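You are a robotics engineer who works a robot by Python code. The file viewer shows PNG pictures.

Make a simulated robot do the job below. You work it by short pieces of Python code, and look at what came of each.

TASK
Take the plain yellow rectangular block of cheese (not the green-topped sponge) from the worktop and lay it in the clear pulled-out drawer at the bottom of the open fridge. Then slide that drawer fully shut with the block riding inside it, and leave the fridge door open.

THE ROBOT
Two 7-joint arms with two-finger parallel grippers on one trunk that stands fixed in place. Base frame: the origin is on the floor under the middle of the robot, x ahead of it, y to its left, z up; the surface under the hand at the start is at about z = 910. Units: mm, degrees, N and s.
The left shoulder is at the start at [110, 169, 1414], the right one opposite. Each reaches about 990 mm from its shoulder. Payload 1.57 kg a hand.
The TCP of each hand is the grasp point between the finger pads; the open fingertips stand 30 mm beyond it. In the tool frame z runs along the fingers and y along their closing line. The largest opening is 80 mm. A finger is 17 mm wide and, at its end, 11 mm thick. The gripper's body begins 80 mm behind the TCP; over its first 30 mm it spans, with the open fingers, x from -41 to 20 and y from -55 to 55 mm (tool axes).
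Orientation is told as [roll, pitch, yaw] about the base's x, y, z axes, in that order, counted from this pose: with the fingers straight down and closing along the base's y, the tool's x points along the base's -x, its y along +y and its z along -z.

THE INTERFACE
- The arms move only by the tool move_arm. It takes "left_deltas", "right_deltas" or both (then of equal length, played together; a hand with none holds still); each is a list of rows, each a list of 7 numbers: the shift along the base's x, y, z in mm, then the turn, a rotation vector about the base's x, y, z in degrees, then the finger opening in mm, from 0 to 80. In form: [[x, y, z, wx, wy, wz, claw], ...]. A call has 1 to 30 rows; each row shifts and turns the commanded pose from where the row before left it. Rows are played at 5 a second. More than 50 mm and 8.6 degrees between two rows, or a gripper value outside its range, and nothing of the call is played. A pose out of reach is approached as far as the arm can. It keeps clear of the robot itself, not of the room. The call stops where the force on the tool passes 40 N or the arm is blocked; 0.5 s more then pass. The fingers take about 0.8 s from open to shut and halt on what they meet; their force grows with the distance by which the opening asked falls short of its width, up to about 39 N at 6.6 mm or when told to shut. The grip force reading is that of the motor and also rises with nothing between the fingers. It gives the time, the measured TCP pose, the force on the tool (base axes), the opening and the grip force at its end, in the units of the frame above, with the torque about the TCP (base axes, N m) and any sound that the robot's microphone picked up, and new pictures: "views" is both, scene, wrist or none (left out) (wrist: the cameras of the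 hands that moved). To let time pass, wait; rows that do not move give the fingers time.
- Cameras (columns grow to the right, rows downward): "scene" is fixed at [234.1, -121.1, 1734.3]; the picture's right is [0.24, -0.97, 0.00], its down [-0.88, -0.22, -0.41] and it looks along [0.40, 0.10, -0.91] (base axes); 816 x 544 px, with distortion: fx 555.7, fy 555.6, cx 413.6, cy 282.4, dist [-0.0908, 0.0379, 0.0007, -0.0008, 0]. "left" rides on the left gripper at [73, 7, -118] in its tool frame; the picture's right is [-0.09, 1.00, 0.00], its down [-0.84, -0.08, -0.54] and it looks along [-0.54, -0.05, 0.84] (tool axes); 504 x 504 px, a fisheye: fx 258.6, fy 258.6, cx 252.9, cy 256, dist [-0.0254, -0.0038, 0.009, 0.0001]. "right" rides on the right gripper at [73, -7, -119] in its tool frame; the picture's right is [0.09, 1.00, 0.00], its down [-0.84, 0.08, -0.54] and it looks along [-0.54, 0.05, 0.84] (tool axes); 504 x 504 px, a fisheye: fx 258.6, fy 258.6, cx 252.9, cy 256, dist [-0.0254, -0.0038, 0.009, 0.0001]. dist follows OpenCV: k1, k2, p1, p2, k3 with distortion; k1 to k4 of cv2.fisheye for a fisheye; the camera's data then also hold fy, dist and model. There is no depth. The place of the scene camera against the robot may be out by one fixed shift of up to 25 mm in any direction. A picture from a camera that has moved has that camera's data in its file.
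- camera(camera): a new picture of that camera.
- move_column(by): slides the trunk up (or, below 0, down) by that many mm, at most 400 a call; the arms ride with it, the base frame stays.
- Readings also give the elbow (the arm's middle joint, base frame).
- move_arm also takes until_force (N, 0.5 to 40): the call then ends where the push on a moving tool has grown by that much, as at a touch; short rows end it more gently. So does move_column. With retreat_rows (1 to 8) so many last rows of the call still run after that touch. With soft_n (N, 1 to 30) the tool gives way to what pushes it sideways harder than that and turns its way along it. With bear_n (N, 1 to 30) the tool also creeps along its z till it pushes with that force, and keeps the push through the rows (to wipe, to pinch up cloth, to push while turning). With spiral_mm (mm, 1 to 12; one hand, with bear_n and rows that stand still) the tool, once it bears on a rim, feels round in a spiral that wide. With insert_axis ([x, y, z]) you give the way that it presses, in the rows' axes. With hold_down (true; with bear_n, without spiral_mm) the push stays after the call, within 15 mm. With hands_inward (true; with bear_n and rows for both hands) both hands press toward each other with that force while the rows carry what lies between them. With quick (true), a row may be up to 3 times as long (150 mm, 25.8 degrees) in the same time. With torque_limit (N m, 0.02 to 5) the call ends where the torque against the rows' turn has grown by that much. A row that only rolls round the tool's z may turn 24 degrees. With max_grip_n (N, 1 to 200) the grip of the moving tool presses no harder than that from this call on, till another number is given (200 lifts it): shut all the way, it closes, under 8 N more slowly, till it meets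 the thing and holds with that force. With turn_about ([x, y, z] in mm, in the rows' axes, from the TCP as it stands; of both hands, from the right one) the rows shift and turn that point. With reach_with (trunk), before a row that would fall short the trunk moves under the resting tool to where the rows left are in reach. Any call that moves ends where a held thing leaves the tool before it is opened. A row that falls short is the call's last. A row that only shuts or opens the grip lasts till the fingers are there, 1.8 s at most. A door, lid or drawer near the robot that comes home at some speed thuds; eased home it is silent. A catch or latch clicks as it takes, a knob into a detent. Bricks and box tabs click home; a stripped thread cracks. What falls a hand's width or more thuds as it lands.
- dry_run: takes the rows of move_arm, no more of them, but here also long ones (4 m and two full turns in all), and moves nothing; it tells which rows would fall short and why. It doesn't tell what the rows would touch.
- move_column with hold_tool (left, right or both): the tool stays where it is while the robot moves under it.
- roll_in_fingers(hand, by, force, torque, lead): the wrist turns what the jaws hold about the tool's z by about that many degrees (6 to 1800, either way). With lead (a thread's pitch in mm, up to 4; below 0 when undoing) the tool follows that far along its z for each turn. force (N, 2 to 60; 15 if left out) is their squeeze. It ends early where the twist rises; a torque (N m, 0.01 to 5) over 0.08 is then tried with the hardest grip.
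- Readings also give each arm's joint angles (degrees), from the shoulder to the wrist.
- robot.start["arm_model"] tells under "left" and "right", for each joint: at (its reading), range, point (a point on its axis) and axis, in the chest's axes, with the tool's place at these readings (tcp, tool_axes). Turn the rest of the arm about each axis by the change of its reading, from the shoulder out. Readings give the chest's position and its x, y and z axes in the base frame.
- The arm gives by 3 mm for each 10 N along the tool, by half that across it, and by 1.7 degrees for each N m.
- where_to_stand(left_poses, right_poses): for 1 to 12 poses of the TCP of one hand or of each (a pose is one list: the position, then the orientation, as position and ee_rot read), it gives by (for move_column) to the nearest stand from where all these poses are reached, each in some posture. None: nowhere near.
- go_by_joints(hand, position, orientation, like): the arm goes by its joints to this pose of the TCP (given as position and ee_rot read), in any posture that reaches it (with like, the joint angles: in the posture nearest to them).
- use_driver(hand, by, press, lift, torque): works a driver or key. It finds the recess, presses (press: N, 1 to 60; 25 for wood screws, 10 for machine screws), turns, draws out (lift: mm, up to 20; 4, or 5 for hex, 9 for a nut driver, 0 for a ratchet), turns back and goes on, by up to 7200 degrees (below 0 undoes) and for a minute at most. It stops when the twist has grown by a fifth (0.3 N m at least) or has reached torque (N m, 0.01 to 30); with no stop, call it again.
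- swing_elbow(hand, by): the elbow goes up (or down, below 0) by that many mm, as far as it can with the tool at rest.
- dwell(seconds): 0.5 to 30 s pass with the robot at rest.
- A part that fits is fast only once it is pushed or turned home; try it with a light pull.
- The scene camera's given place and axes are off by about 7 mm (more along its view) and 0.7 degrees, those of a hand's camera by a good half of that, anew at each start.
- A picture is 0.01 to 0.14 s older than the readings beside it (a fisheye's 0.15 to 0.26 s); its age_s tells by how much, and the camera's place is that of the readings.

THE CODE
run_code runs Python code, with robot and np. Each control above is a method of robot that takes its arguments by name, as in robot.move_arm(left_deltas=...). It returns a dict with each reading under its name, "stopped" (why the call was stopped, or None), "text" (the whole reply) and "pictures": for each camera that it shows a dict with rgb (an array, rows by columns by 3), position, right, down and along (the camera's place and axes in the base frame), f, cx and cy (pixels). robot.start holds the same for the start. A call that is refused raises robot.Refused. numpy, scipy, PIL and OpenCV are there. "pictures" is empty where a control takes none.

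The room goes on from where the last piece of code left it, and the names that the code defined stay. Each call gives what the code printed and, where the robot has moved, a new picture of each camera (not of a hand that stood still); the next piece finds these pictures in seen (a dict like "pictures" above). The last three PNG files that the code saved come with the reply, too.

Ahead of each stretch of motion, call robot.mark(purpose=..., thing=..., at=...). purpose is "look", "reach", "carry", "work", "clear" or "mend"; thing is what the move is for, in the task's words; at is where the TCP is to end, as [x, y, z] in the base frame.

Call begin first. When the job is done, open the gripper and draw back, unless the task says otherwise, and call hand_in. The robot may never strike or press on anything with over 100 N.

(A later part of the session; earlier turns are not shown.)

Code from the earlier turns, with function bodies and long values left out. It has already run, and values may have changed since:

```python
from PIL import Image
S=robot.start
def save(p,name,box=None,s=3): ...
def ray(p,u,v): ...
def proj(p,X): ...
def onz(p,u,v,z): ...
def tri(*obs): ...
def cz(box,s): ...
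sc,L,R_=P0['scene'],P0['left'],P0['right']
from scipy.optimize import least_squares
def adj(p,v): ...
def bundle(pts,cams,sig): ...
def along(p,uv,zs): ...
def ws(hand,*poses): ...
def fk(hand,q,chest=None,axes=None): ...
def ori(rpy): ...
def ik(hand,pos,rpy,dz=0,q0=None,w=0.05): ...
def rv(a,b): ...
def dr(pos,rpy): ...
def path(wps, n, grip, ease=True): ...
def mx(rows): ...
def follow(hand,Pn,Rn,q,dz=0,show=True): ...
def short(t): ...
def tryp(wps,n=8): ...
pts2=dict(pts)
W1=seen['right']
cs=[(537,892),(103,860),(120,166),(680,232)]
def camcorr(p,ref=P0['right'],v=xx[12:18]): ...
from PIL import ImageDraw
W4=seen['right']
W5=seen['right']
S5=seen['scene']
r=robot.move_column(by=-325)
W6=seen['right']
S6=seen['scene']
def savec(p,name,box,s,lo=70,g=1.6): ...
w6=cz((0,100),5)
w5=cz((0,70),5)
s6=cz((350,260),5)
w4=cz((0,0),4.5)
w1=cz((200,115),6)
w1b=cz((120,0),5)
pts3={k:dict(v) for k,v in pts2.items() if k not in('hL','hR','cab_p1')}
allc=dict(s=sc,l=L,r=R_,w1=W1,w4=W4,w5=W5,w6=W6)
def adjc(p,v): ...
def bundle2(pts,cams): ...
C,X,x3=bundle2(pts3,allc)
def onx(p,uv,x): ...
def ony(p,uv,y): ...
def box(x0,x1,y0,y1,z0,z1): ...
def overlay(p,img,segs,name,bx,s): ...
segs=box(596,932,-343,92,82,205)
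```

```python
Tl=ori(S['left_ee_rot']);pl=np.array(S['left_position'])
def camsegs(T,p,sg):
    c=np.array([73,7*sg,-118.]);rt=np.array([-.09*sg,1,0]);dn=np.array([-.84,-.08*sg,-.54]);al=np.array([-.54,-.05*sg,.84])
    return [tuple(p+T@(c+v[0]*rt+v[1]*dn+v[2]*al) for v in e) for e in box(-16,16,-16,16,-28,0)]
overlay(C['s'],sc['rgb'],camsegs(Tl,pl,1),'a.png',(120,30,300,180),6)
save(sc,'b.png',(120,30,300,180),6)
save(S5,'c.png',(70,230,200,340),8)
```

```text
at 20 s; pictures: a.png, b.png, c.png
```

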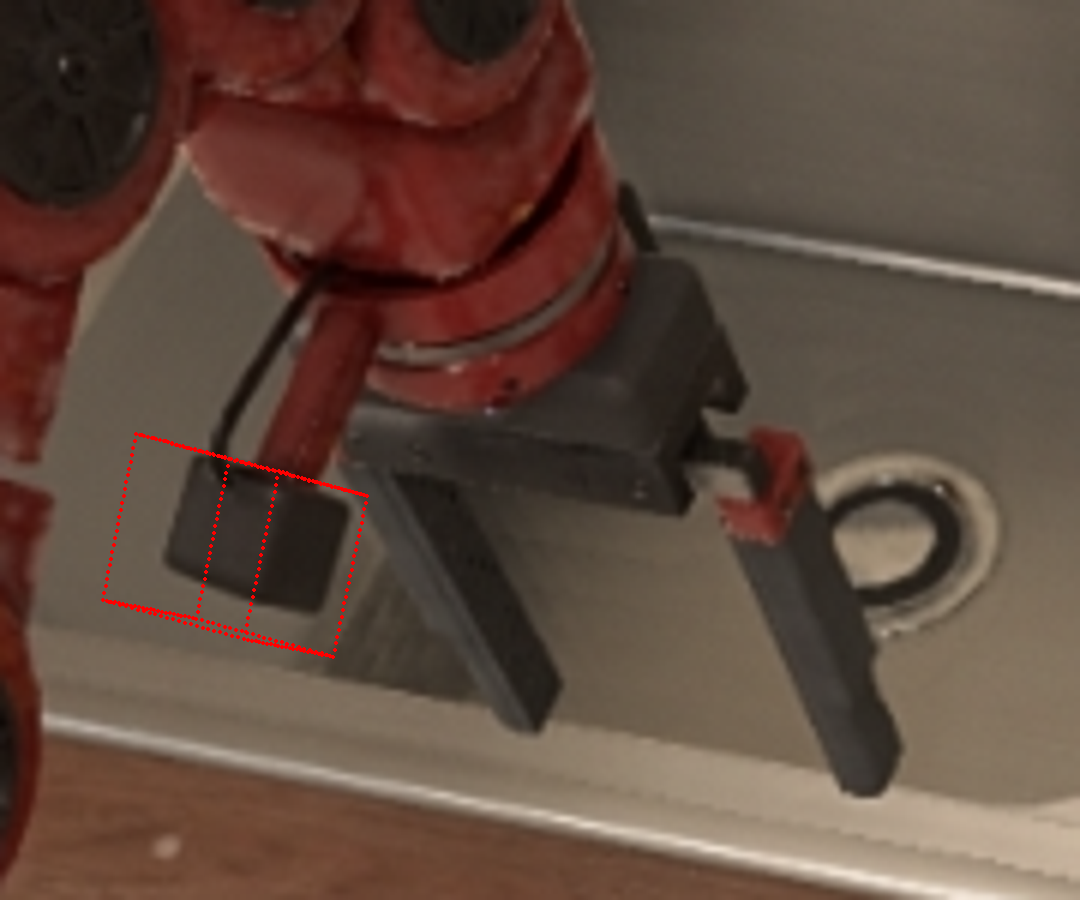

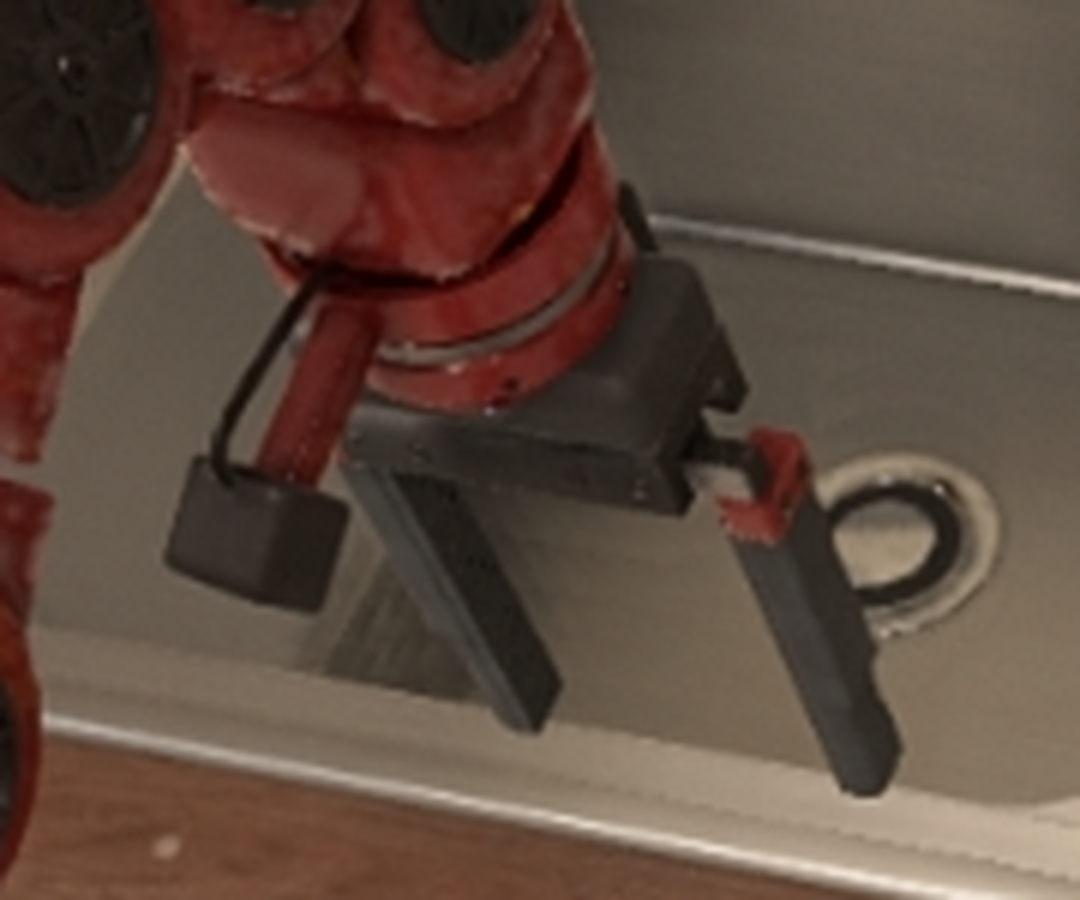

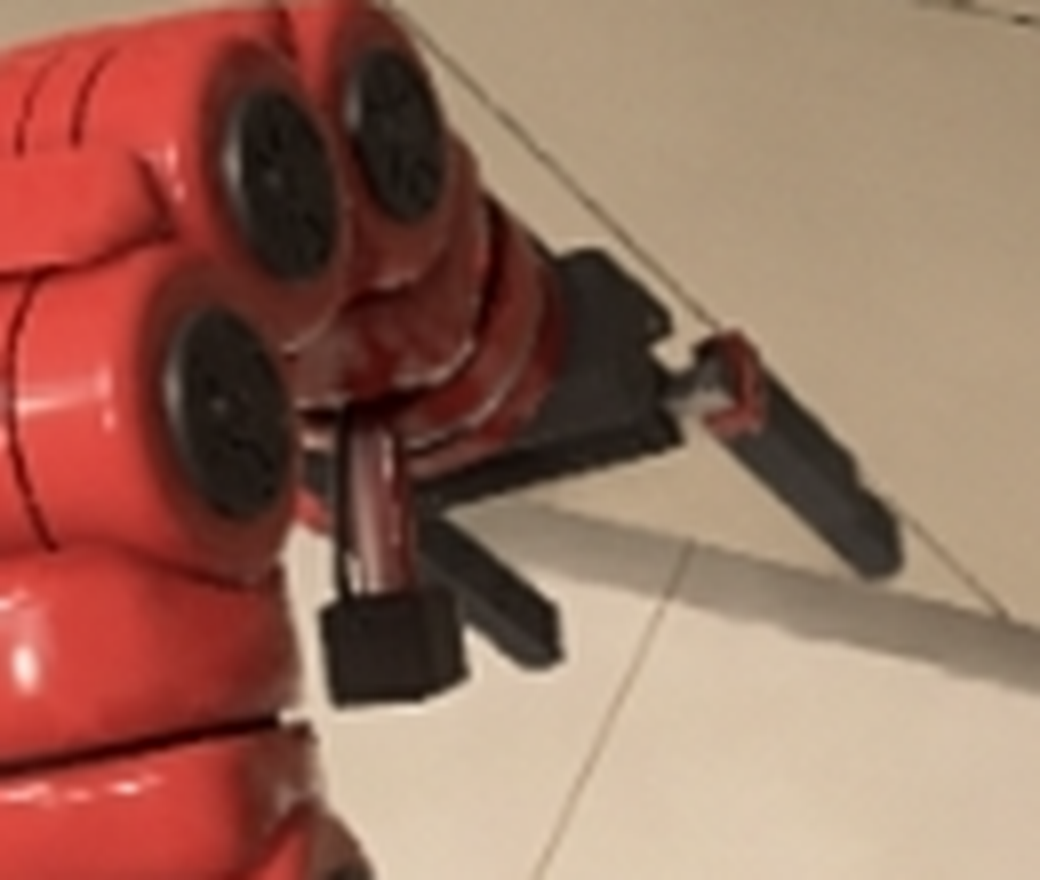

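```python
cur=np.array(r['right_position']);co=r['right_ee_rot']
PO=[0.1,-7.9,0]
A=[692,-258,252]
rows4,Pn4,Rn4=path([(cur,co),([602,55,295],[0,-3,14]),([665,-120,283],[0,-6,5]),([688,-235,268],[0,-7.7,0.5]),(A,PO)],14,0)
print(mx(rows4))
q=follow('right',Pn4,Rn4,r['right_joint angles'],dz=-725)
rows5,Pn5,Rn5=path([(A,PO),([695,-258,112],PO)],5,0)
q=follow('right',Pn5,Rn5,q,dz=-725)
print(robot.dry_run(right_deltas=rows4+rows5)['text'])
```

```text
(np.float64(43.5), np.float64(2.2))
[531.1 173.5 301.1] [  7.7  31.1 -33.1   3.1   2.5 -34.4  40. ] 0.0 J3 [ 312.6 -182.7  548.4] elbow [432.1  13.2 565.8]
[546.  150.5 300.3] [ 11.5  31.2 -33.8   3.    2.6 -34.1  38.6] 0.0 J3 [ 311.3 -196.3  549. ] elbow [438.8  -5.5 566.6]
[563.7 122.3 299.2] [ 15.8  31.2 -34.4   2.8   2.5 -33.8  36.6] 0.0 J3 [ 308.8 -211.4  549.5] elbow [446.3 -27.7 567.2]
[583.   90.  297.5] [ 20.3  31.3 -34.8   2.7   2.3 -33.4  34.3] 0.0 J3 [ 304.9 -226.9  549.7] elbow [453.9 -52.3 567.3]
[602.3  54.3 294.9] [ 24.8  31.2 -35.    2.5   1.9 -32.9  31.6] 0.0 J3 [ 299.9 -242.   549.4] elbow [461.1 -78.6 566.7]
[620.4  16.2 291.3] [ 29.1  31.1 -35.    2.4   1.3 -32.5  29.2] 0.0 J3 [ 294.  -256.2  548.7] elbow [ 467.2 -105.4  565.5]
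[636.3 -23.8 287.3] [ 33.3  30.9 -34.8   2.2   0.6 -32.   26.7] 0.0 J3 [ 287.3 -269.5  547.7] elbow [ 471.8 -132.9  563.9]
[650.1 -64.9 284.2] [ 37.3  30.8 -34.5   2.1   0.1 -31.5  24. ] 0.0 J3 [ 279.9 -281.8  546.8] elbow [ 475.1 -160.7  562.5]
[ 661.7 -106.5  282.9] [ 41.   30.7 -34.    2.1  -0.2 -31.2  21.3] 0.0 J3 [ 272.4 -292.7  546.2] elbow [ 477.  -188.4  561.7]
[ 671.2 -147.3  283.7] [ 44.3  30.7 -33.2   2.1  -0.2 -31.   18.2] 0.0 J3 [ 265.2 -301.6  546.1] elbow [ 477.9 -214.9  561.6]
[ 678.8 -184.9  282.8] [ 46.6  30.5 -32.1   2.2  -0.4 -30.9  15. ] 0.0 J3 [ 259.8 -307.9  545.1] elbow [ 478.7 -238.5  560.1]
[ 684.7 -216.6  276.3] [ 47.9  30.  -30.7   2.2  -1.5 -30.5  12.2] 0.0 J3 [ 256.7 -311.3  542.3] elbow [ 480.1 -257.3  554.8]
[ 689.  -241.   264.3] [ 48.2  29.3 -29.3   2.2  -3.1 -30.1   9.6] 0.0 J3 [ 255.9 -312.   537.9] elbow [ 482.2 -270.8  545.8]
[ 692. -258.  252.] [ 47.9  28.6 -27.9   2.3  -4.5 -29.7   7.3] 0.0 J3 [ 256.5 -311.   533.7] elbow [ 484.6 -279.8  536.3]
[ 692.4 -258.   231.4] [ 46.5  27.5 -27.    2.3  -6.8 -29.    6.7] 0.0 J3 [ 259.3 -307.1  527.5] elbow [ 487.6 -277.6  522.3]
[ 693.1 -258.   199.7] [ 44.   25.9 -25.2   2.4 -10.  -28.    5.4] 0.0 J3 [ 264.1 -299.2  518.3] elbow [ 492.  -273.4  499.4]
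[ 693.9 -258.   164.3] [ 40.3  24.2 -22.3   2.9 -12.4 -27.1   3.2] 0.0 J3 [ 270.2 -287.2  508.6] elbow [ 496.5 -267.2  471.9]
[ 694.6 -258.   132.6] [ 35.7  22.8 -18.8   3.8 -13.  -26.6   0.4] 0.0 J3 [ 276.6 -272.3  500.4] elbow [ 499.6 -259.7  444.8]
[ 695. -258.  112.] [ 31.6  21.9 -15.7   4.6 -12.1 -26.4  -2. ] 0.0 J3 [ 281.7 -259.   495.3] elbow [ 500.9 -253.3  425.4]
right hand would fall short: row 5, 6, 7, 8, 9, 10, 11, 12, 13, 14 (row 5: joint 3, 6 at its end (1 is at the shoulder); short by 27.0 mm and 1.0 degrees; another posture of the arm reaches the last pose; with reach_with the robot looks for a place from which the rows are in reach)
at 20 s; pictures: scene
```

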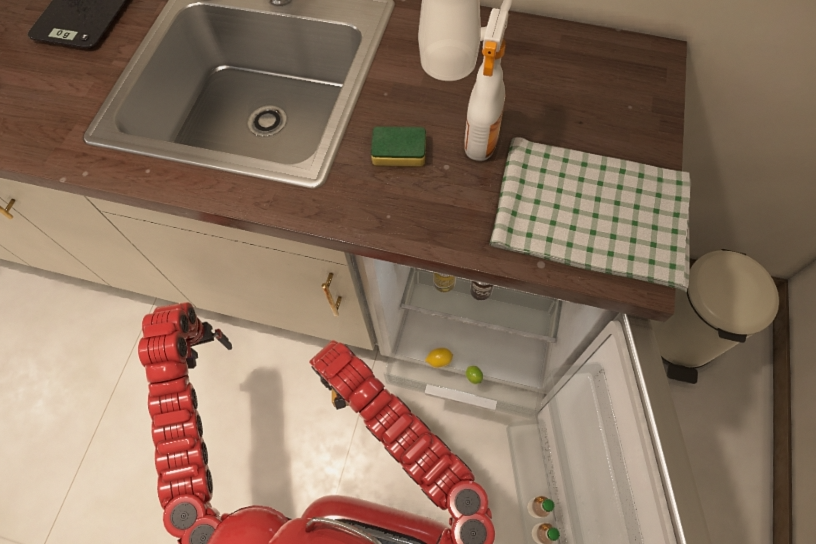

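```python
A=[695,-256,205]
for wp in ([([615,55,283],[0,-1,12]),([680,-100,255],[0,-4,4]),([695,-215,228],[0,-7,0.5])],
           [([622,50,280],[0,0,12]),([686,-100,252],[0,-3,4]),([697,-215,226],[0,-7,0.5])]):
    rows4,Pn4,Rn4=path([(cur,co)]+wp+[(A,PO)],14,0)
    rows5,Pn5,Rn5=path([(A,PO),([697,-258,112],PO)],4,0)
    print(mx(rows4),robot.dry_run(right_deltas=rows4+rows5)['text'])
    q=follow('right',Pn4,Rn4,r['right_joint angles'],dz=-725)
```

```text
(np.float64(44.9), np.float64(2.2)) every row is in reach
[532.2 174.4 299.7] [  7.1  30.9 -32.6   3.1   2.3 -34.4  39.9] 0.0 J3 [ 312.8 -180.5  547.6] elbow [433.3  14.9 564.6]
[548.6 152.5 297. ] [ 10.   30.9 -32.7   3.    2.1 -34.2  38.3] 0.0 J3 [ 312.  -190.9  547.2] elbow [441.9  -1.5 563.8]
[568.1 125.7 293.6] [ 13.1  30.7 -32.5   2.9   1.6 -34.   36.3] 0.0 J3 [ 310.6 -202.   546.5] elbow [451.9 -21.  562.5]
[589.7  94.7 289.3] [ 16.3  30.5 -32.    2.8   1.  -33.7  33.7] 0.0 J3 [ 308.6 -212.9  545.3] elbow [462.7 -42.6 560.4]
[611.9  60.2 283.9] [ 19.2  30.2 -31.2   2.7   0.2 -33.4  30.9] 0.0 J3 [ 306.2 -223.1  543.6] elbow [473.8 -65.8 557.2]
[633.1  22.7 277.1] [ 22.4  29.9 -30.4   2.6  -1.1 -32.9  28.1] 0.0 J3 [ 303.  -234.   541.6] elbow [482.9 -90.9 553.3]
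[652.1 -17.1 269.5] [ 25.6  29.5 -29.7   2.5  -2.4 -32.3  25.2] 0.0 J3 [ 299.1 -244.7  539.2] elbow [ 490.4 -117.1  548.5]
[668.  -58.4 261.8] [ 28.8  29.1 -28.9   2.4  -3.5 -31.8  22.4] 0.0 J3 [ 294.6 -255.1  536.9] elbow [ 496.1 -144.1  543.5]
[ 680.1 -100.4  254.9] [ 32.   28.8 -28.1   2.4  -4.4 -31.2  19.6] 0.0 J3 [ 289.4 -265.5  534.9] elbow [ 499.5 -171.6  539. ]
[ 688.2 -141.6  248.8] [ 35.7  28.5 -27.7   2.3  -5.2 -30.6  16.4] 0.0 J3 [ 282.9 -276.6  533.2] elbow [ 499.6 -199.1  535.1]
[ 692.9 -179.4  240.7] [ 38.8  28.1 -27.3   2.3  -6.1 -29.9  13.4] 0.0 J3 [ 276.6 -286.   530.8] elbow [ 498.2 -224.   529.8]
[ 694.9 -211.8  229.4] [ 41.3  27.5 -26.7   2.2  -7.3 -29.2  10.8] 0.0 J3 [ 271.2 -292.8  527.5] elbow [ 496.3 -244.8  522. ]
[ 695.2 -237.5  216.1] [ 42.7  26.9 -25.8   2.2  -8.3 -28.5   7.9] 0.0 J3 [ 267.6 -296.4  523.7] elbow [ 494.8 -260.8  512.5]
[ 695. -256.  205.] [ 43.5  26.3 -25.    2.3  -9.1 -28.1   5.6] 0.0 J3 [ 265.5 -298.1  520.4] elbow [ 493.7 -272.   504.1]
(np.float64(45.2), np.float64(2.3)) every row is in reach
[532.6 174.4 299.4] [  6.9  30.9 -32.4   3.1   2.3 -34.5  39.7] 0.0 J3 [ 312.8 -179.8  547.4] elbow [433.9  15.2 564.2]
[549.6 152.6 296.4] [  9.5  30.8 -32.3   3.    2.  -34.3  37.9] 0.0 J3 [ 312.2 -189.3  546.8] elbow [443.2  -0.7 563.1]
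[569.9 125.9 292.5] [ 12.3  30.6 -31.8   2.9   1.6 -34.1  35.6] 0.0 J3 [ 311.1 -199.2  545.7] elbow [454.2 -19.5 561.2]
[592.4  94.9 287.7] [ 15.   30.3 -31.    2.8   0.9 -33.9  32.7] 0.0 J3 [ 309.6 -208.5  544.2] elbow [466.2 -40.4 558.5]
[615.5  60.4 281.9] [ 17.3  30.  -29.7   2.8   0.  -33.7  29.5] 0.0 J3 [ 307.9 -216.6  542.2] elbow [478.6 -62.7 554.5]
[637.8  22.9 274.8] [ 20.   29.6 -28.6   2.8  -1.2 -33.3  26.4] 0.0 J3 [ 305.5 -225.8  539.9] elbow [488.9 -87.1 549.8]
[657.7 -16.9 266.9] [ 22.8  29.2 -27.5   2.8  -2.6 -32.8  23.5] 0.0 J3 [ 302.4 -235.5  537.5] elbow [ 497.1 -112.9  544.4]
[674.1 -58.1 259. ] [ 25.7  28.8 -26.6   2.8  -3.7 -32.3  20.6] 0.0 J3 [ 298.7 -245.2  535.1] elbow [ 503.3 -139.7  538.9]
[685.9 -99.8 252. ] [ 28.9  28.5 -25.8   2.8  -4.5 -31.8  18. ] 0.0 J3 [ 294.2 -255.4  533.2] elbow [ 506.7 -167.   534.1]
[ 693.2 -140.5  246. ] [ 33.1  28.2 -25.9   2.6  -5.4 -31.   15.2] 0.0 J3 [ 287.3 -268.7  531.6] elbow [ 505.4 -195.1  530.7]
[ 696.5 -178.1  238.3] [ 37.1  27.9 -26.1   2.5  -6.3 -30.2  12.7] 0.0 J3 [ 279.9 -280.7  529.7] elbow [ 502.2 -220.9  526.4]
[ 697.1 -210.7  227.8] [ 40.4  27.4 -26.1   2.4  -7.4 -29.3  10.5] 0.0 J3 [ 273.1 -290.   526.8] elbow [ 498.3 -242.9  519.9]
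[ 696.1 -236.9  215.4] [ 42.4  26.8 -25.6   2.3  -8.4 -28.6   7.8] 0.0 J3 [ 268.4 -295.4  523.3] elbow [ 495.6 -260.   511.5]
[ 695. -256.  205.] [ 43.5  26.3 -25.    2.3  -9.1 -28.1   5.6] 0.0 J3 [ 265.5 -298.1  520.4] elbow [ 493.6 -272.   504. ]
at 20 s; pictures: scene
```

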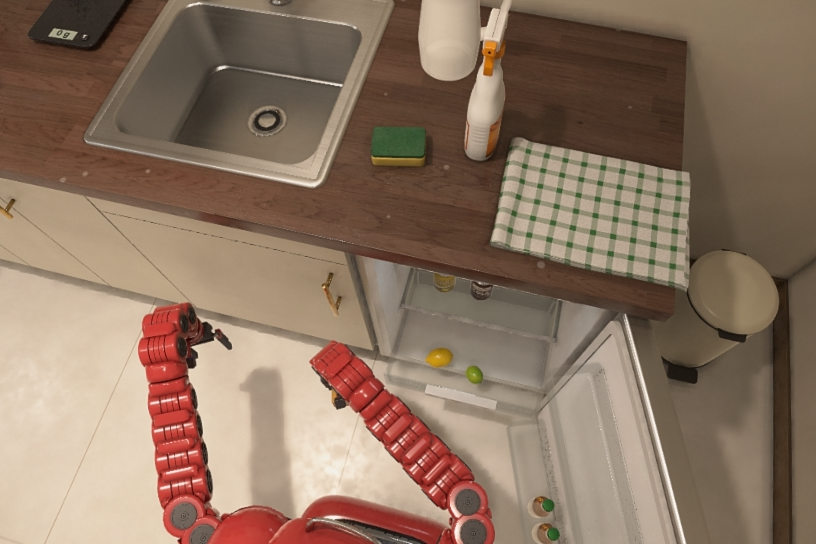

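```python
rows4,Pn4,Rn4=path([(cur,co),([615,55,283],[0,-1,12]),([680,-100,255],[0,-4,4]),([695,-215,228],[0,-7,0.5]),(A,PO)],15,0)
robot.mark(purpose='carry',thing='block of cheese',at=[697,-258,119])
r=robot.move_arm(right_deltas=rows4,views='both')
print(r['text'])
```

```text
time_s: 23.9
left_position: [508.6, 537.4, 381.6]
left_ee_rot: [0.0, -0.1, 29.9]
left_contact_force: [0.5, -0.6, 0.0]
left_moment: [-0.08, 0.0, 0.02]
left_gripper_width: 80.0
left_finger_force: 0.0
left_joint angles: [93.1, 33.7, -32.3, 5.6, 11.3, -38.9, 6.2]
left_elbow: [331.4, 459.6, 604.1]
right_position: [695.5, -256.4, 204.1]
right_ee_rot: [-0.1, -7.8, 0.2]
right_contact_force: [0.7, 0.6, -3.9]
right_moment: [0.01, 0.02, -0.01]
right_gripper_width: 61.7
right_finger_force: 15.3
right_joint angles: [51.8, 30.8, -29.0, -2.6, 1.2, -24.2, 5.9]
right_elbow: [476.1, -277.1, 515.5]
right joints allow a turn about the tool's z of: [180.0, -170.0]
trunk travel left (down, up): [-2.0, 888.0]
chest position: [1.7, 0.6, 602.5]
chest axes: [[1.0, 0.0, -0.0031], [0.0, 1.0, -0.0005], [0.0031, 0.0005, 1.0]]
at 24 s; pictures: scene, right
```

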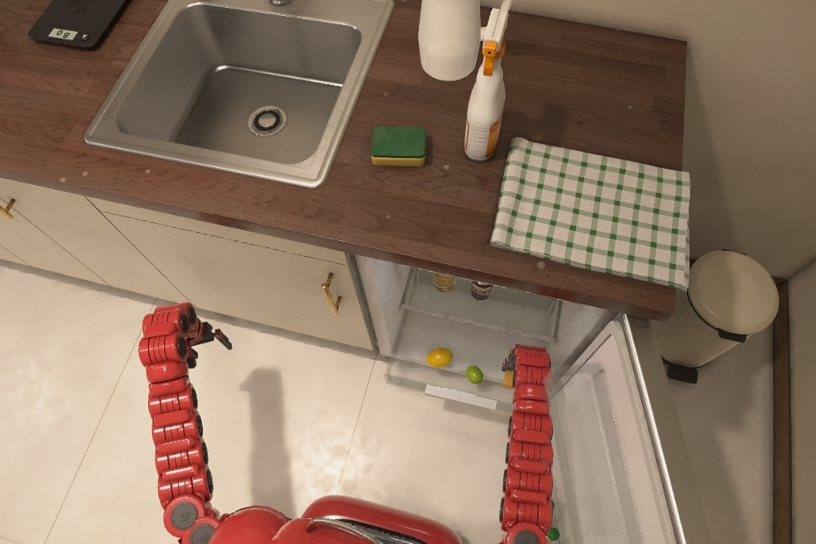

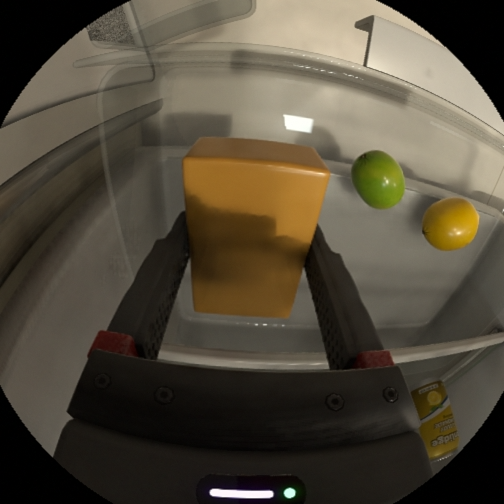

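```python
W7=seen['right'];c7=adjc(W7,x3[12:18])
print('lime',tri((c7,377,179),(C['w6'],*w6(150,465))),'lemon',tri((c7,451,224),(C['w6'],*w6(375,640))))
print('handle',tri((c7,375,15),(C['w5'],*w5(413,187))),tri((c7,366,65),(C['w5'],*w5(403,238))))
overlay(c7,np.clip(W7['rgb']*1.5,0,255).astype(np.uint8),box(596,932,-341,92,84,198)+box(645,749,-290,-226,84,84),'a.png',(0,0,504,400),2.6)
```

```text
lime (array([ 677.8, -150. ,  109.7]), [0.2, 0.2]) lemon (array([703.9, -37.1, 114.5]), [1.2, 1.2])
handle (array([ 569.9, -222.7,  205.1]), [0.8, 0.8]) (array([ 594.6, -222.3,  204. ]), [0.3, 0.3])
at 24 s; pictures: a.png
```

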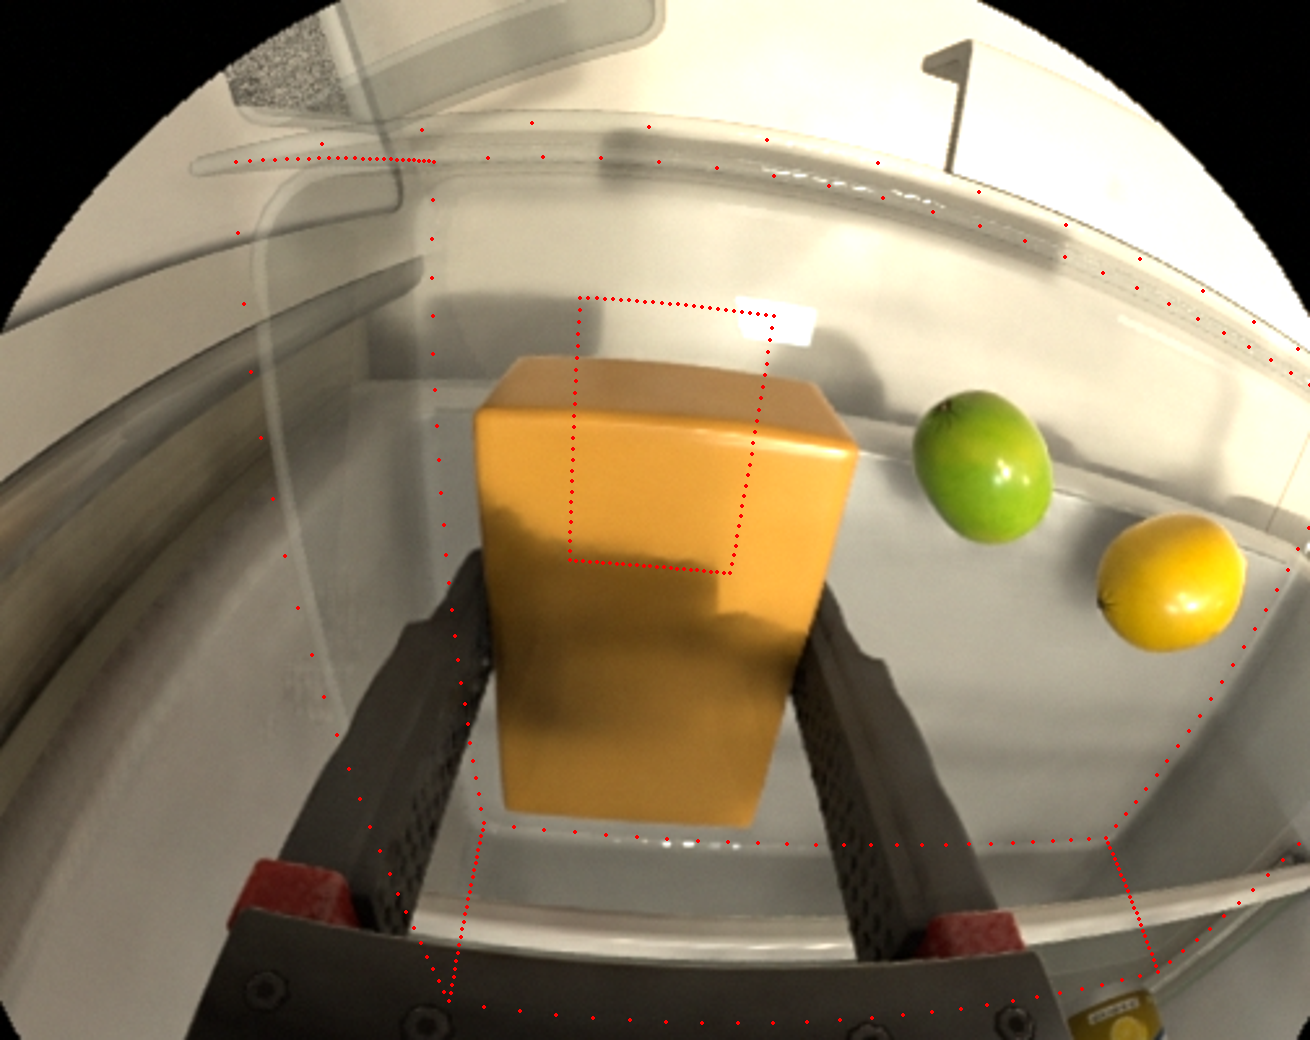

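```python
r=robot.move_arm(right_deltas=[[0.5,1.5,-15,0,0,0,0],[0.5,1.5,-22,0,0,0,0],[0,1,-18,0,0,0,0],[0,0,-10,0,0,0,0]])
print(r['right_position'],r['right_contact_force'],r['stopped'])
if r['stopped'] is None and r['right_contact_force'][2]<0.5:
    r=robot.move_arm(right_deltas=[[0,0,-3,0,0,0,0]]*11,until_force=3,views='both')
print(r['text'])
```

```text
[697.3, -250.6, 139.6] [0.3, -0.2, -3.9] None
time_s: 28.2
left_position: [508.7, 537.5, 381.4]
left_ee_rot: [0.0, -0.1, 29.9]
left_contact_force: [-0.3, -0.5, -0.2]
left_moment: [0.01, -0.01, 0.0]
left_gripper_width: 80.0
left_finger_force: 0.1
left_joint angles: [93.1, 33.7, -32.3, 5.6, 11.3, -38.9, 6.2]
left_elbow: [333.4, 459.2, 604.3]
right_position: [699.2, -252.8, 121.5]
right_ee_rot: [-0.1, -7.6, 0.4]
right_contact_force: [0.0, 0.9, -1.2]
right_moment: [0.0, 0.03, 0.02]
right_gripper_width: 61.7
right_finger_force: 15.6
right_joint angles: [39.9, 27.2, -20.8, -2.9, -6.3, -21.4, 3.0]
right_elbow: [489.7, -258.2, 459.0]
right joints allow a turn about the tool's z of: [180.0, -170.0]
trunk travel left (down, up): [-1.0, 889.0]
chest position: [1.6, 0.7, 602.4]
chest axes: [[1.0, 0.0001, -0.003], [-0.0001, 1.0, -0.0007], [0.003, 0.0007, 1.0]]
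stopped in row 8 (right hand): the force on the tool changed by as much as was asked; the commanded pose now lies on the row's line, as far along as the tool got
at 28 s; pictures: scene, right
```

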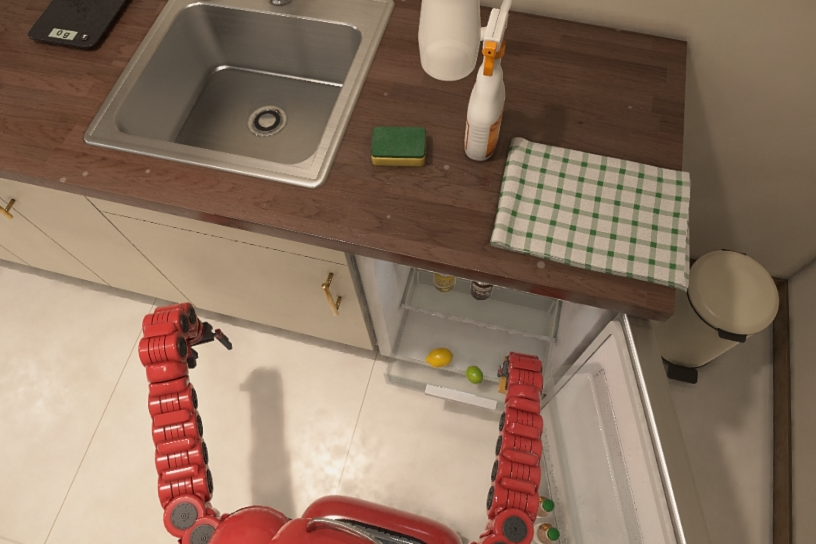

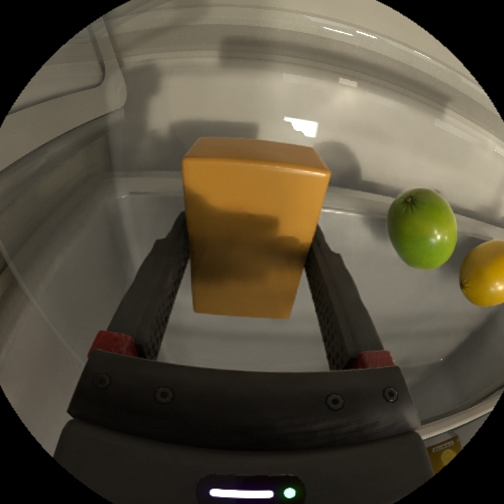

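```python
print('back wall',along(C['w5'],w5(285,915),[60,80]),ony(C['w5'],w5(285,915),-360),'shelf back',onz(C['w5'],*w5(195,1020),218).round(0))
cur=np.array(r['right_position']);co=r['right_ee_rot']
def tip2tcp(tip,o): return np.array(tip,float)-ori(o)@[0,0,30]
def plan(y,p0,p1=-28,yaw=0,roll=0):
    o0=[roll,p0,yaw];st=tip2tcp([542,y,183],o0)
    up,_,_=path([(cur,co),([694,-252,215],co)],4,80)
    ra_,Pa,Ra=path([([694,-252,215],co),([672,-225,255],[roll*.2,(p0-8)*.1-2,0]),([600,-130+(y+50)*.5,262],[roll*.7,p0*.7,yaw*.6]),(st+[3,-6,35],o0),(st,o0)],12,[80,0])
    wps=[]
    for s in np.linspace(0,1,6):
        o=[roll*(1-s),p0+(p1-p0)*s,yaw*(1-s)];wps.append((tip2tcp([542+s*230,y,183],o),o))
    rb_,Pb,Rb=path(wps,10,0,ease=False)
    return up+ra_+rb_
for y,p0 in[(-50,10),(-50,15),(-50,20),(-80,20),(-124,20),(-124,25),(-40,12)]:
    print(y,p0,short(robot.dry_run(right_deltas=plan(y,p0))['text']))
```

```text
back wall [[1178.0, -373.0, 60.0], [1157.0, -357.0, 80.0]] [1160. -360.   77.] shelf back [1153. -349.  218.]
-50 10  row 11, 12, 13 (row 11: joint 2, 3 at its end (1 is at the shoulder); short by 36.0 mm and 2.0 degrees; another posture of the arm reaches th
-50 15  row 12, 13 (row 12: joint 2, 3 at its end (1 is at the shoulder); short by 11.0 mm and 0.0 degrees; another posture of the arm reaches the la
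-50 20 OK
-80 20 OK
-124 20 OK
-124 25 OK
-40 12  row 11, 12, 13 (row 11: joint 2, 3 at its end (1 is at the shoulder); short by 11.0 mm and 0.0 degrees; another posture of the arm reaches th
at 28 s; pictures: scene
```

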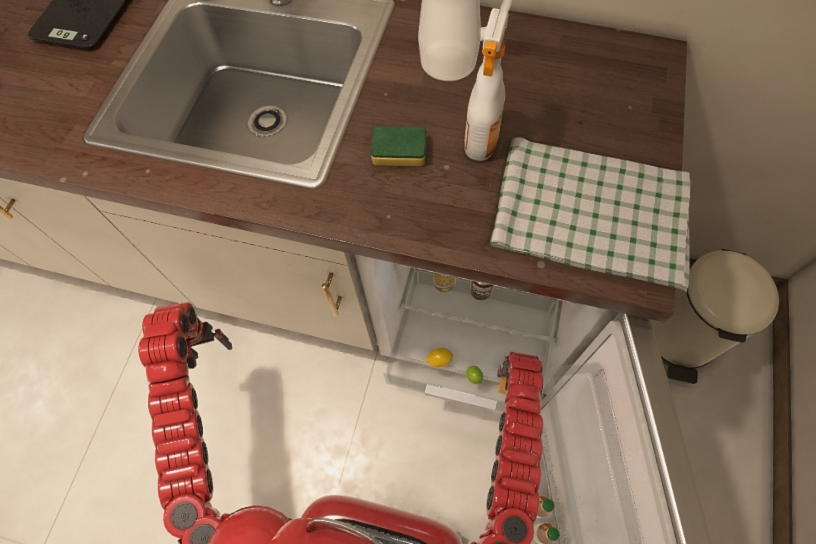

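```python
U=[692,-246,225];UO=[0,-5,0]
up,Pu,Ru=path([(cur,co),([697,-252,175],co),(U,UO)],5,80)
rows=[[0,0,0,0,0,0,80]]+up
print(Pu,robot.dry_run(right_deltas=rows)['text'])
robot.mark(purpose='clear',thing='block of cheese',at=U)
r=robot.move_arm(right_deltas=rows,views='both')
print(r['text'])
```

```text
[[ 699.2 -252.8  121.5]
 [ 698.7 -252.9  138.5]
 [ 697.7 -252.5  163.9]
 [ 695.8 -250.8  190. ]
 [ 693.6 -248.   211.5]
 [ 692.  -246.   225. ]] every row is in reach
time_s: 30.5
left_position: [508.7, 537.4, 381.5]
left_ee_rot: [0.0, -0.1, 29.9]
left_contact_force: [0.5, 0.2, -0.8]
left_moment: [-0.01, -0.01, 0.03]
left_gripper_width: 80.0
left_finger_force: 0.0
left_joint angles: [93.1, 33.7, -32.3, 5.6, 11.3, -38.9, 6.2]
left_elbow: [333.4, 459.2, 604.3]
right_position: [691.2, -245.4, 226.3]
right_ee_rot: [0.1, -5.2, -0.5]
right_contact_force: [-0.4, 0.1, 0.4]
right_moment: [0.04, 0.01, 0.01]
right_gripper_width: 79.9
right_finger_force: 0.1
right_joint angles: [49.9, 31.5, -28.6, -2.0, 3.3, -26.3, 7.2]
right_elbow: [479.9, -267.3, 532.8]
right joints allow a turn about the tool's z of: [170.0, -170.0]
trunk travel left (down, up): [-1.0, 889.0]
chest position: [1.5, 0.7, 602.5]
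chest axes: [[1.0, 0.0, -0.0029], [0.0, 1.0, -0.0007], [0.0029, 0.0007, 1.0]]
at 30 s; pictures: scene, right
```

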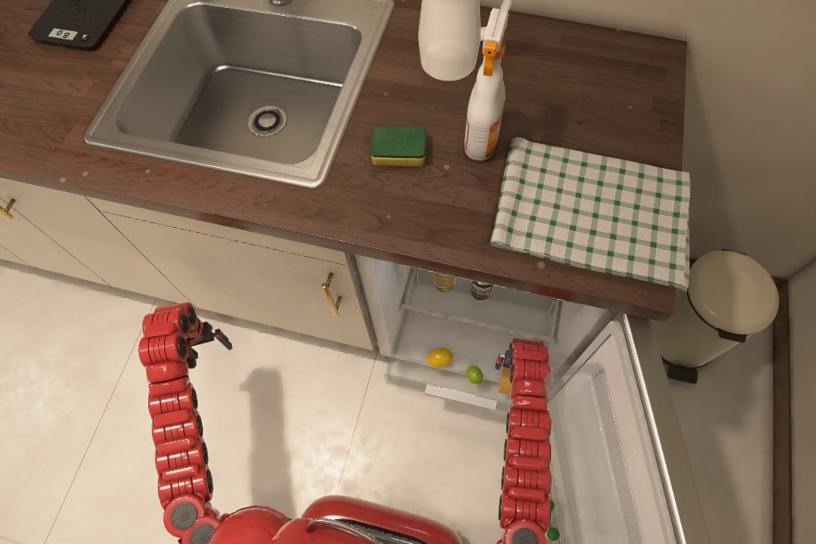

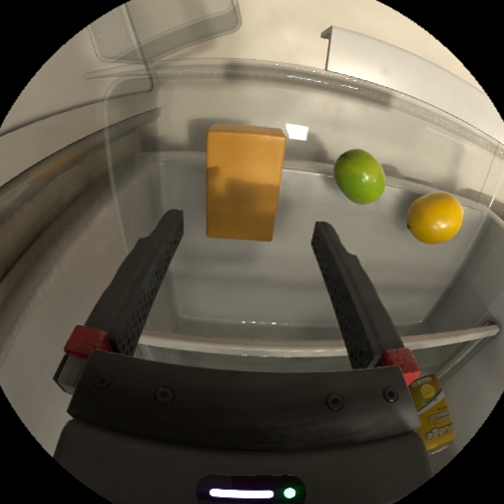

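```python
W8=seen['right'];S8=seen['scene'];c8=adjc(W8,x3[12:18])
print('handle',tri((c8,332,27),(C['w5'],*w5(413,187))),tri((c8,327,70),(C['w5'],*w5(403,238))),'lip',onx(c8,(321,35),570),onx(c7,(925/2.6,66/2.6),570))
cur=np.array(r['right_position']);co=r['right_ee_rot']
Y=-115;o0=[0,20,0];st=tip2tcp([543,Y,183],o0)
ra_,Pa,Ra=path([(cur,co),([660,-215,258],[0,3,0]),([595,-155,264],[0,15,0]),(st+[6,-5,30],o0),(st,o0)],11,[80,0])
for p,R in zip(Pa,Ra): print(p,(p+R.apply([0,0,30])))
def push(x0,x1,n,prof):
    xs=x0+(x1-x0)*prof
    pit=np.interp(xs,[543,735],[20,-22])
    Pn=np.array([tip2tcp([x,Y,183],[0,p,0]) for x,p in zip(xs,pit)])
    return [[float(v) for v in list(Pn[i+1]-Pn[i])+[0,pit[i+1]-pit[i],0,0]] for i in range(n)]
rb_=push(543,790,12,np.linspace(0,1,13))
print(mx(ra_),robot.dry_run(right_deltas=ra_+rb_)['text'])
```

```text
handle (array([ 569.9, -221.5,  206.5]), [1.2, 1.2]) (array([ 594.6, -220.7,  206. ]), [0.3, 0.3]) lip [ 570. -220.  179.] [ 570. -220.  176.]
[ 691.2 -245.4  226.3] [ 693.9 -245.4  196.4]
[ 685.  -239.2  233.9] [ 686.8 -239.2  204. ]
[ 676.1 -230.4  244.2] [ 676.7 -230.4  214.2]
[ 664.6 -219.3  254.8] [ 663.6 -219.3  224.8]
[ 650.3 -206.   262.8] [ 647.6 -206.   232.9]
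[ 633.3 -190.7  266.4] [ 629.  -190.7  236.7]
[ 614.4 -173.4  266.3] [ 608.3 -173.4  236.9]
[ 594.4 -154.5  263.9] [ 586.6 -154.5  234.9]
[ 575.5 -135.8  259.1] [ 566.5 -135.8  230.5]
[ 562.1 -122.7  247.1] [ 552.1 -122.7  218.8]
[ 555.8 -117.   228.1] [ 545.6 -117.   200. ]
[ 553.3 -115.   211.2] [ 543. -115.  183.]
(np.float64(27.6), np.float64(3.4)) every row is in reach
at 30 s; pictures: scene
```

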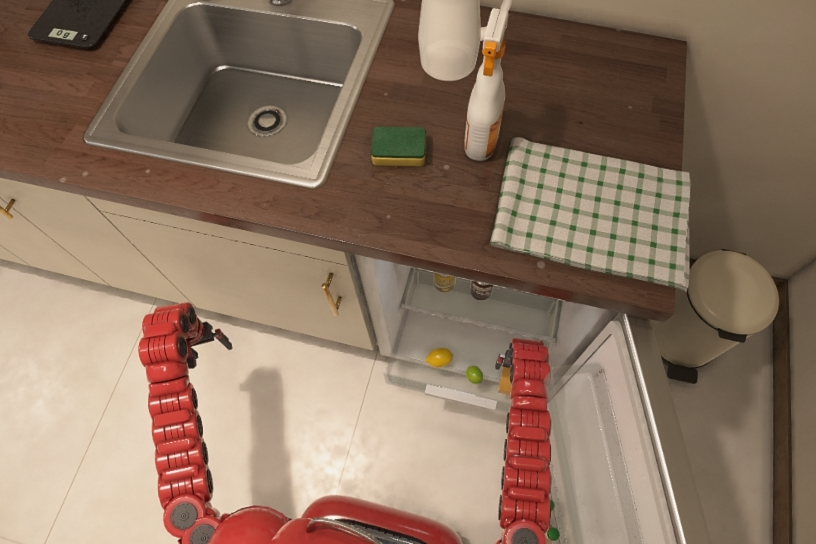

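```python
st=tip2tcp([543,Y,186],o0)
ra_,Pa,Ra=path([(cur,co),([660,-215,259],[0,3,0]),([592,-153,266],[0,16,0]),(st+[4,-5,30],o0),(st,o0)],11,[80,0])
t=robot.dry_run(right_deltas=ra_)['text'];print(t)
if t.startswith('every'):
    robot.mark(purpose='reach',thing='drawer',at=st.round(1).tolist())
    r=robot.move_arm(right_deltas=ra_,views='both')
    print(r['text'])
```

```text
every row is in reach
time_s: 33.4
left_position: [508.6, 537.6, 381.4]
left_ee_rot: [0.0, -0.1, 29.9]
left_contact_force: [-0.9, -0.6, -0.6]
left_moment: [0.01, 0.01, 0.01]
left_gripper_width: 80.0
left_finger_force: 0.1
left_joint angles: [93.1, 33.7, -32.4, 5.7, 11.0, -38.9, 6.2]
left_elbow: [333.4, 459.2, 604.3]
right_position: [554.3, -114.6, 215.0]
right_ee_rot: [0.1, 20.1, 0.3]
right_contact_force: [-0.1, 0.6, 0.5]
right_moment: [0.0, -0.02, 0.03]
right_gripper_width: 24.0
right_finger_force: 0.0
right_joint angles: [45.2, 31.8, -34.2, -2.8, 12.8, -33.1, 22.0]
right_elbow: [477.4, -190.8, 531.1]
right joints allow a turn about the tool's z of: [160.0, -190.0]
trunk travel left (down, up): [-1.0, 889.0]
chest position: [1.4, -0.3, 603.0]
chest axes: [[1.0, -0.0001, -0.0028], [0.0001, 1.0, -0.0009], [0.0028, 0.0009, 1.0]]
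at 34 s; pictures: scene, right
```

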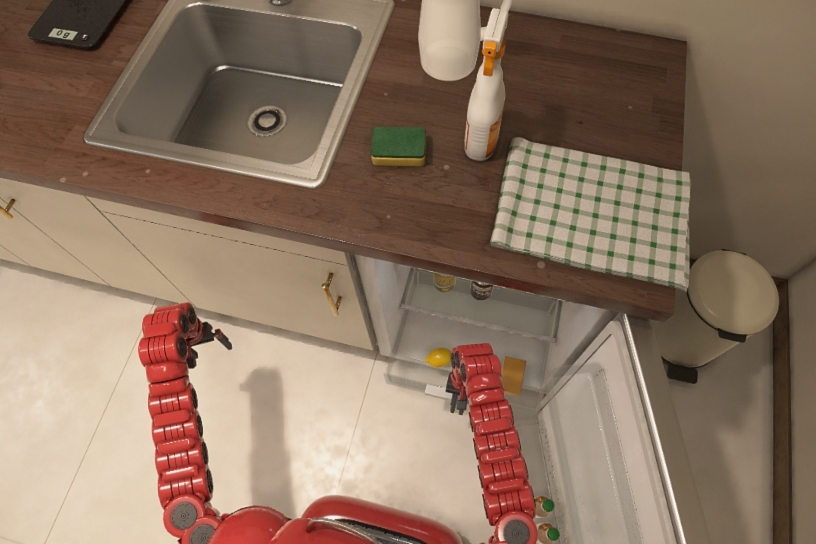

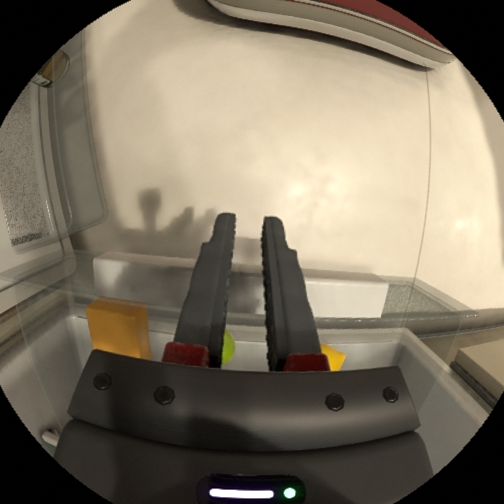

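```python
W9=seen['right']
rc=robot.camera(camera='right');print(rc['text'])
W9=rc['pictures']['right'];c9=adjc(W9,x3[12:18])
overlay(c9,W9['rgb'],box(570,595,-221,-22,178,205),'a.png',(60,180,440,380),3.5)
n=28;u=np.linspace(0,1,n+1);prof=0.25*u+0.75*(3*u**2-2*u**3)
def push(x0,x1,prof):
    xs=x0+(x1-x0)*prof
    pit=np.interp(xs,[543,735],[20,-22])
    Pn=np.array([tip2tcp([x,Y,186],[0,p,0]) for x,p in zip(xs,pit)])
    return [[float(v) for v in list(Pn[i+1]-Pn[i])+[0,pit[i+1]-pit[i],0,0]] for i in range(len(xs)-1)],xs
rb_,xs=push(543,735,prof)
print(xs,robot.dry_run(right_deltas=rb_+[[55,0,0,0,0,0,0]])['text'])
```

```text
taken
[543.  545.3 548.5 552.7 557.8 563.7 570.3 577.5 585.3 593.5 602.1 611.1 620.2 629.6 639.  648.4 657.8 666.9 675.9 684.5 692.7 700.5 707.7 714.3 720.2 725.3
 729.5 732.7 735. ] every row is in reach
at 34 s; pictures: scene, right, a.png
```

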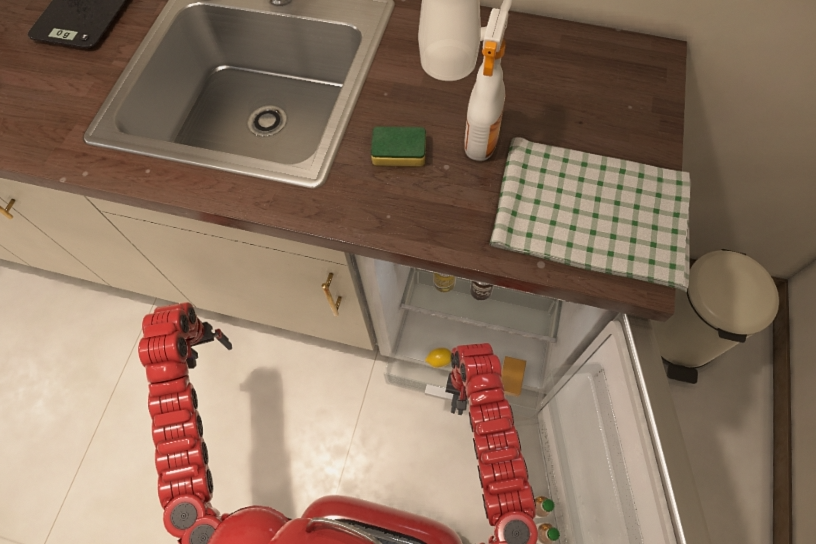

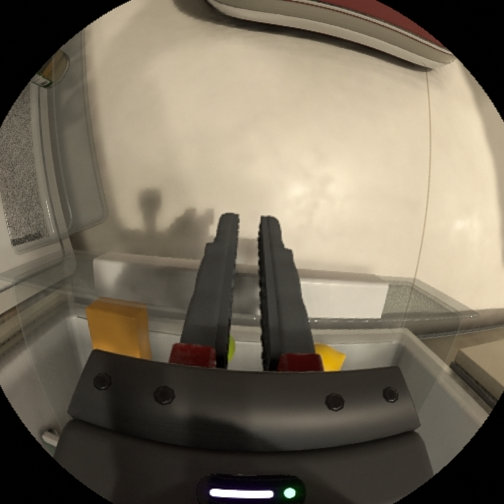

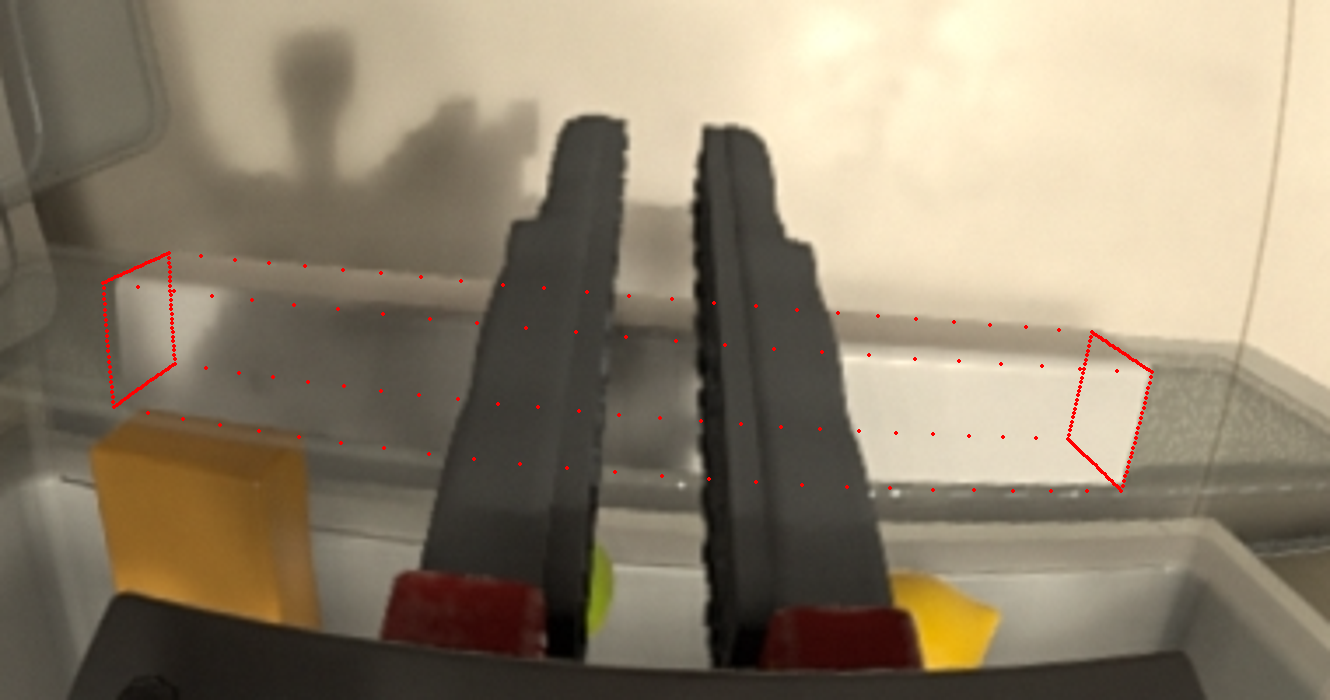

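```python
robot.mark(purpose='work',thing='drawer',at=[752,-115,214])
r=robot.move_arm(right_deltas=rb_,views='both')
print(r['text'])
```

```text
time_s: 40.5
left_position: [508.8, 537.6, 381.3]
left_ee_rot: [0.0, -0.1, 29.9]
left_contact_force: [-0.7, -0.7, 0.6]
left_moment: [-0.03, 0.0, -0.01]
left_gripper_width: 80.0
left_finger_force: 0.1
left_joint angles: [93.2, 33.6, -32.5, 5.6, 10.9, -38.8, 6.2]
left_elbow: [328.4, 457.0, 605.8]
right_position: [724.4, -114.7, 214.4]
right_ee_rot: [-0.1, -21.2, 0.5]
right_contact_force: [-4.5, -0.9, -1.9]
right_moment: [0.03, 0.12, 0.0]
right_gripper_width: 0.0
right_finger_force: 0.4
right_joint angles: [42.7, 35.6, -35.9, -7.8, 7.3, -15.2, 26.3]
right_elbow: [472.0, -168.8, 543.5]
right joints allow a turn about the tool's z of: [150.0, -200.0]
trunk travel left (down, up): [-1.0, 889.0]
chest position: [1.6, 0.2, 605.0]
chest axes: [[1.0, 0.0, -0.003], [0.0, 1.0, -0.001], [0.003, 0.001, 1.0]]
at 40 s; pictures: scene, right
```

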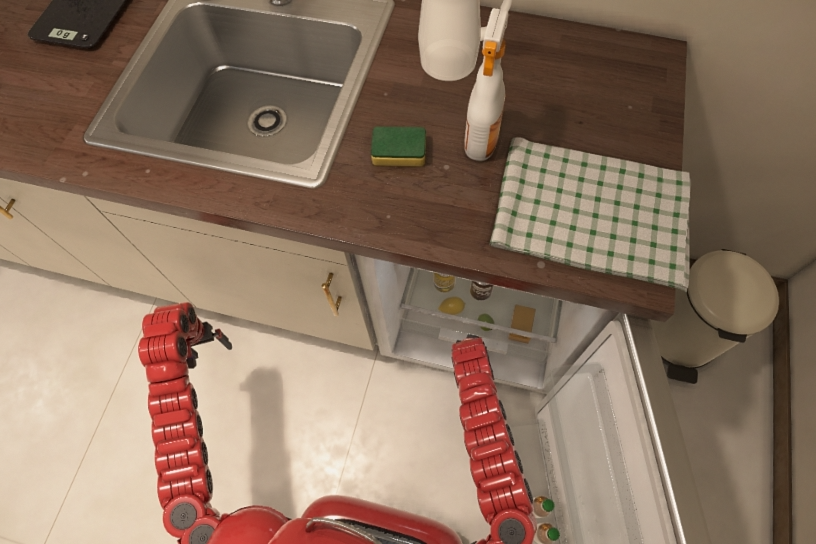

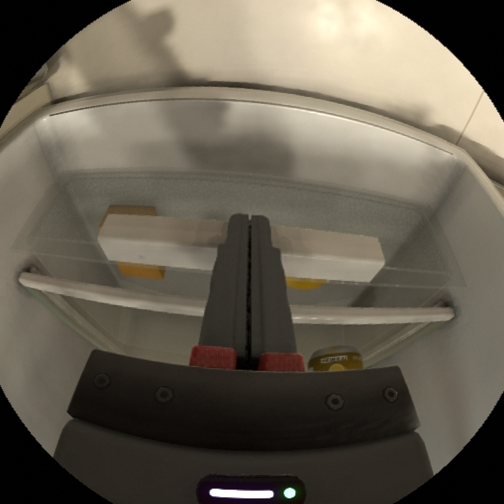

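```python
rows=[[2,0,0,0,0,0,0]]+[[3.5,0,0,0,0,0,0]]*16
print(robot.dry_run(right_deltas=rows)['text'])
r=robot.move_arm(right_deltas=rows,until_force=9,views='both')
print(r['text'])
```

```text
every row is in reach
time_s: 43.2
left_position: [508.8, 537.8, 381.3]
left_ee_rot: [0.0, -0.1, 29.9]
left_contact_force: [0.3, 0.5, 0.2]
left_moment: [0.0, 0.02, 0.0]
left_gripper_width: 80.0
left_finger_force: 0.1
left_joint angles: [92.9, 33.7, -32.2, 5.7, 11.1, -39.0, 6.2]
left_elbow: [334.2, 459.5, 602.2]
right_position: [751.2, -114.0, 214.7]
right_ee_rot: [0.1, -21.6, 0.4]
right_contact_force: [-3.1, 0.7, -0.8]
right_moment: [0.0, 0.09, 0.01]
right_gripper_width: 0.0
right_finger_force: 0.0
right_joint angles: [36.5, 32.8, -29.7, -5.6, -1.5, -17.3, 24.2]
right_elbow: [492.7, -172.9, 528.5]
right joints allow a turn about the tool's z of: [160.0, -190.0]
trunk travel left (down, up): [-1.0, 889.0]
chest position: [2.4, -0.9, 601.4]
chest axes: [[1.0, 0.0002, -0.0029], [-0.0002, 1.0, -0.001], [0.0029, 0.001, 1.0]]
heard: thud
stopped in row 11 (right hand): the force on the tool changed by as much as was asked; the commanded pose now lies on the row's line, as far along as the tool got
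at 43 s; pictures: scene, right
```

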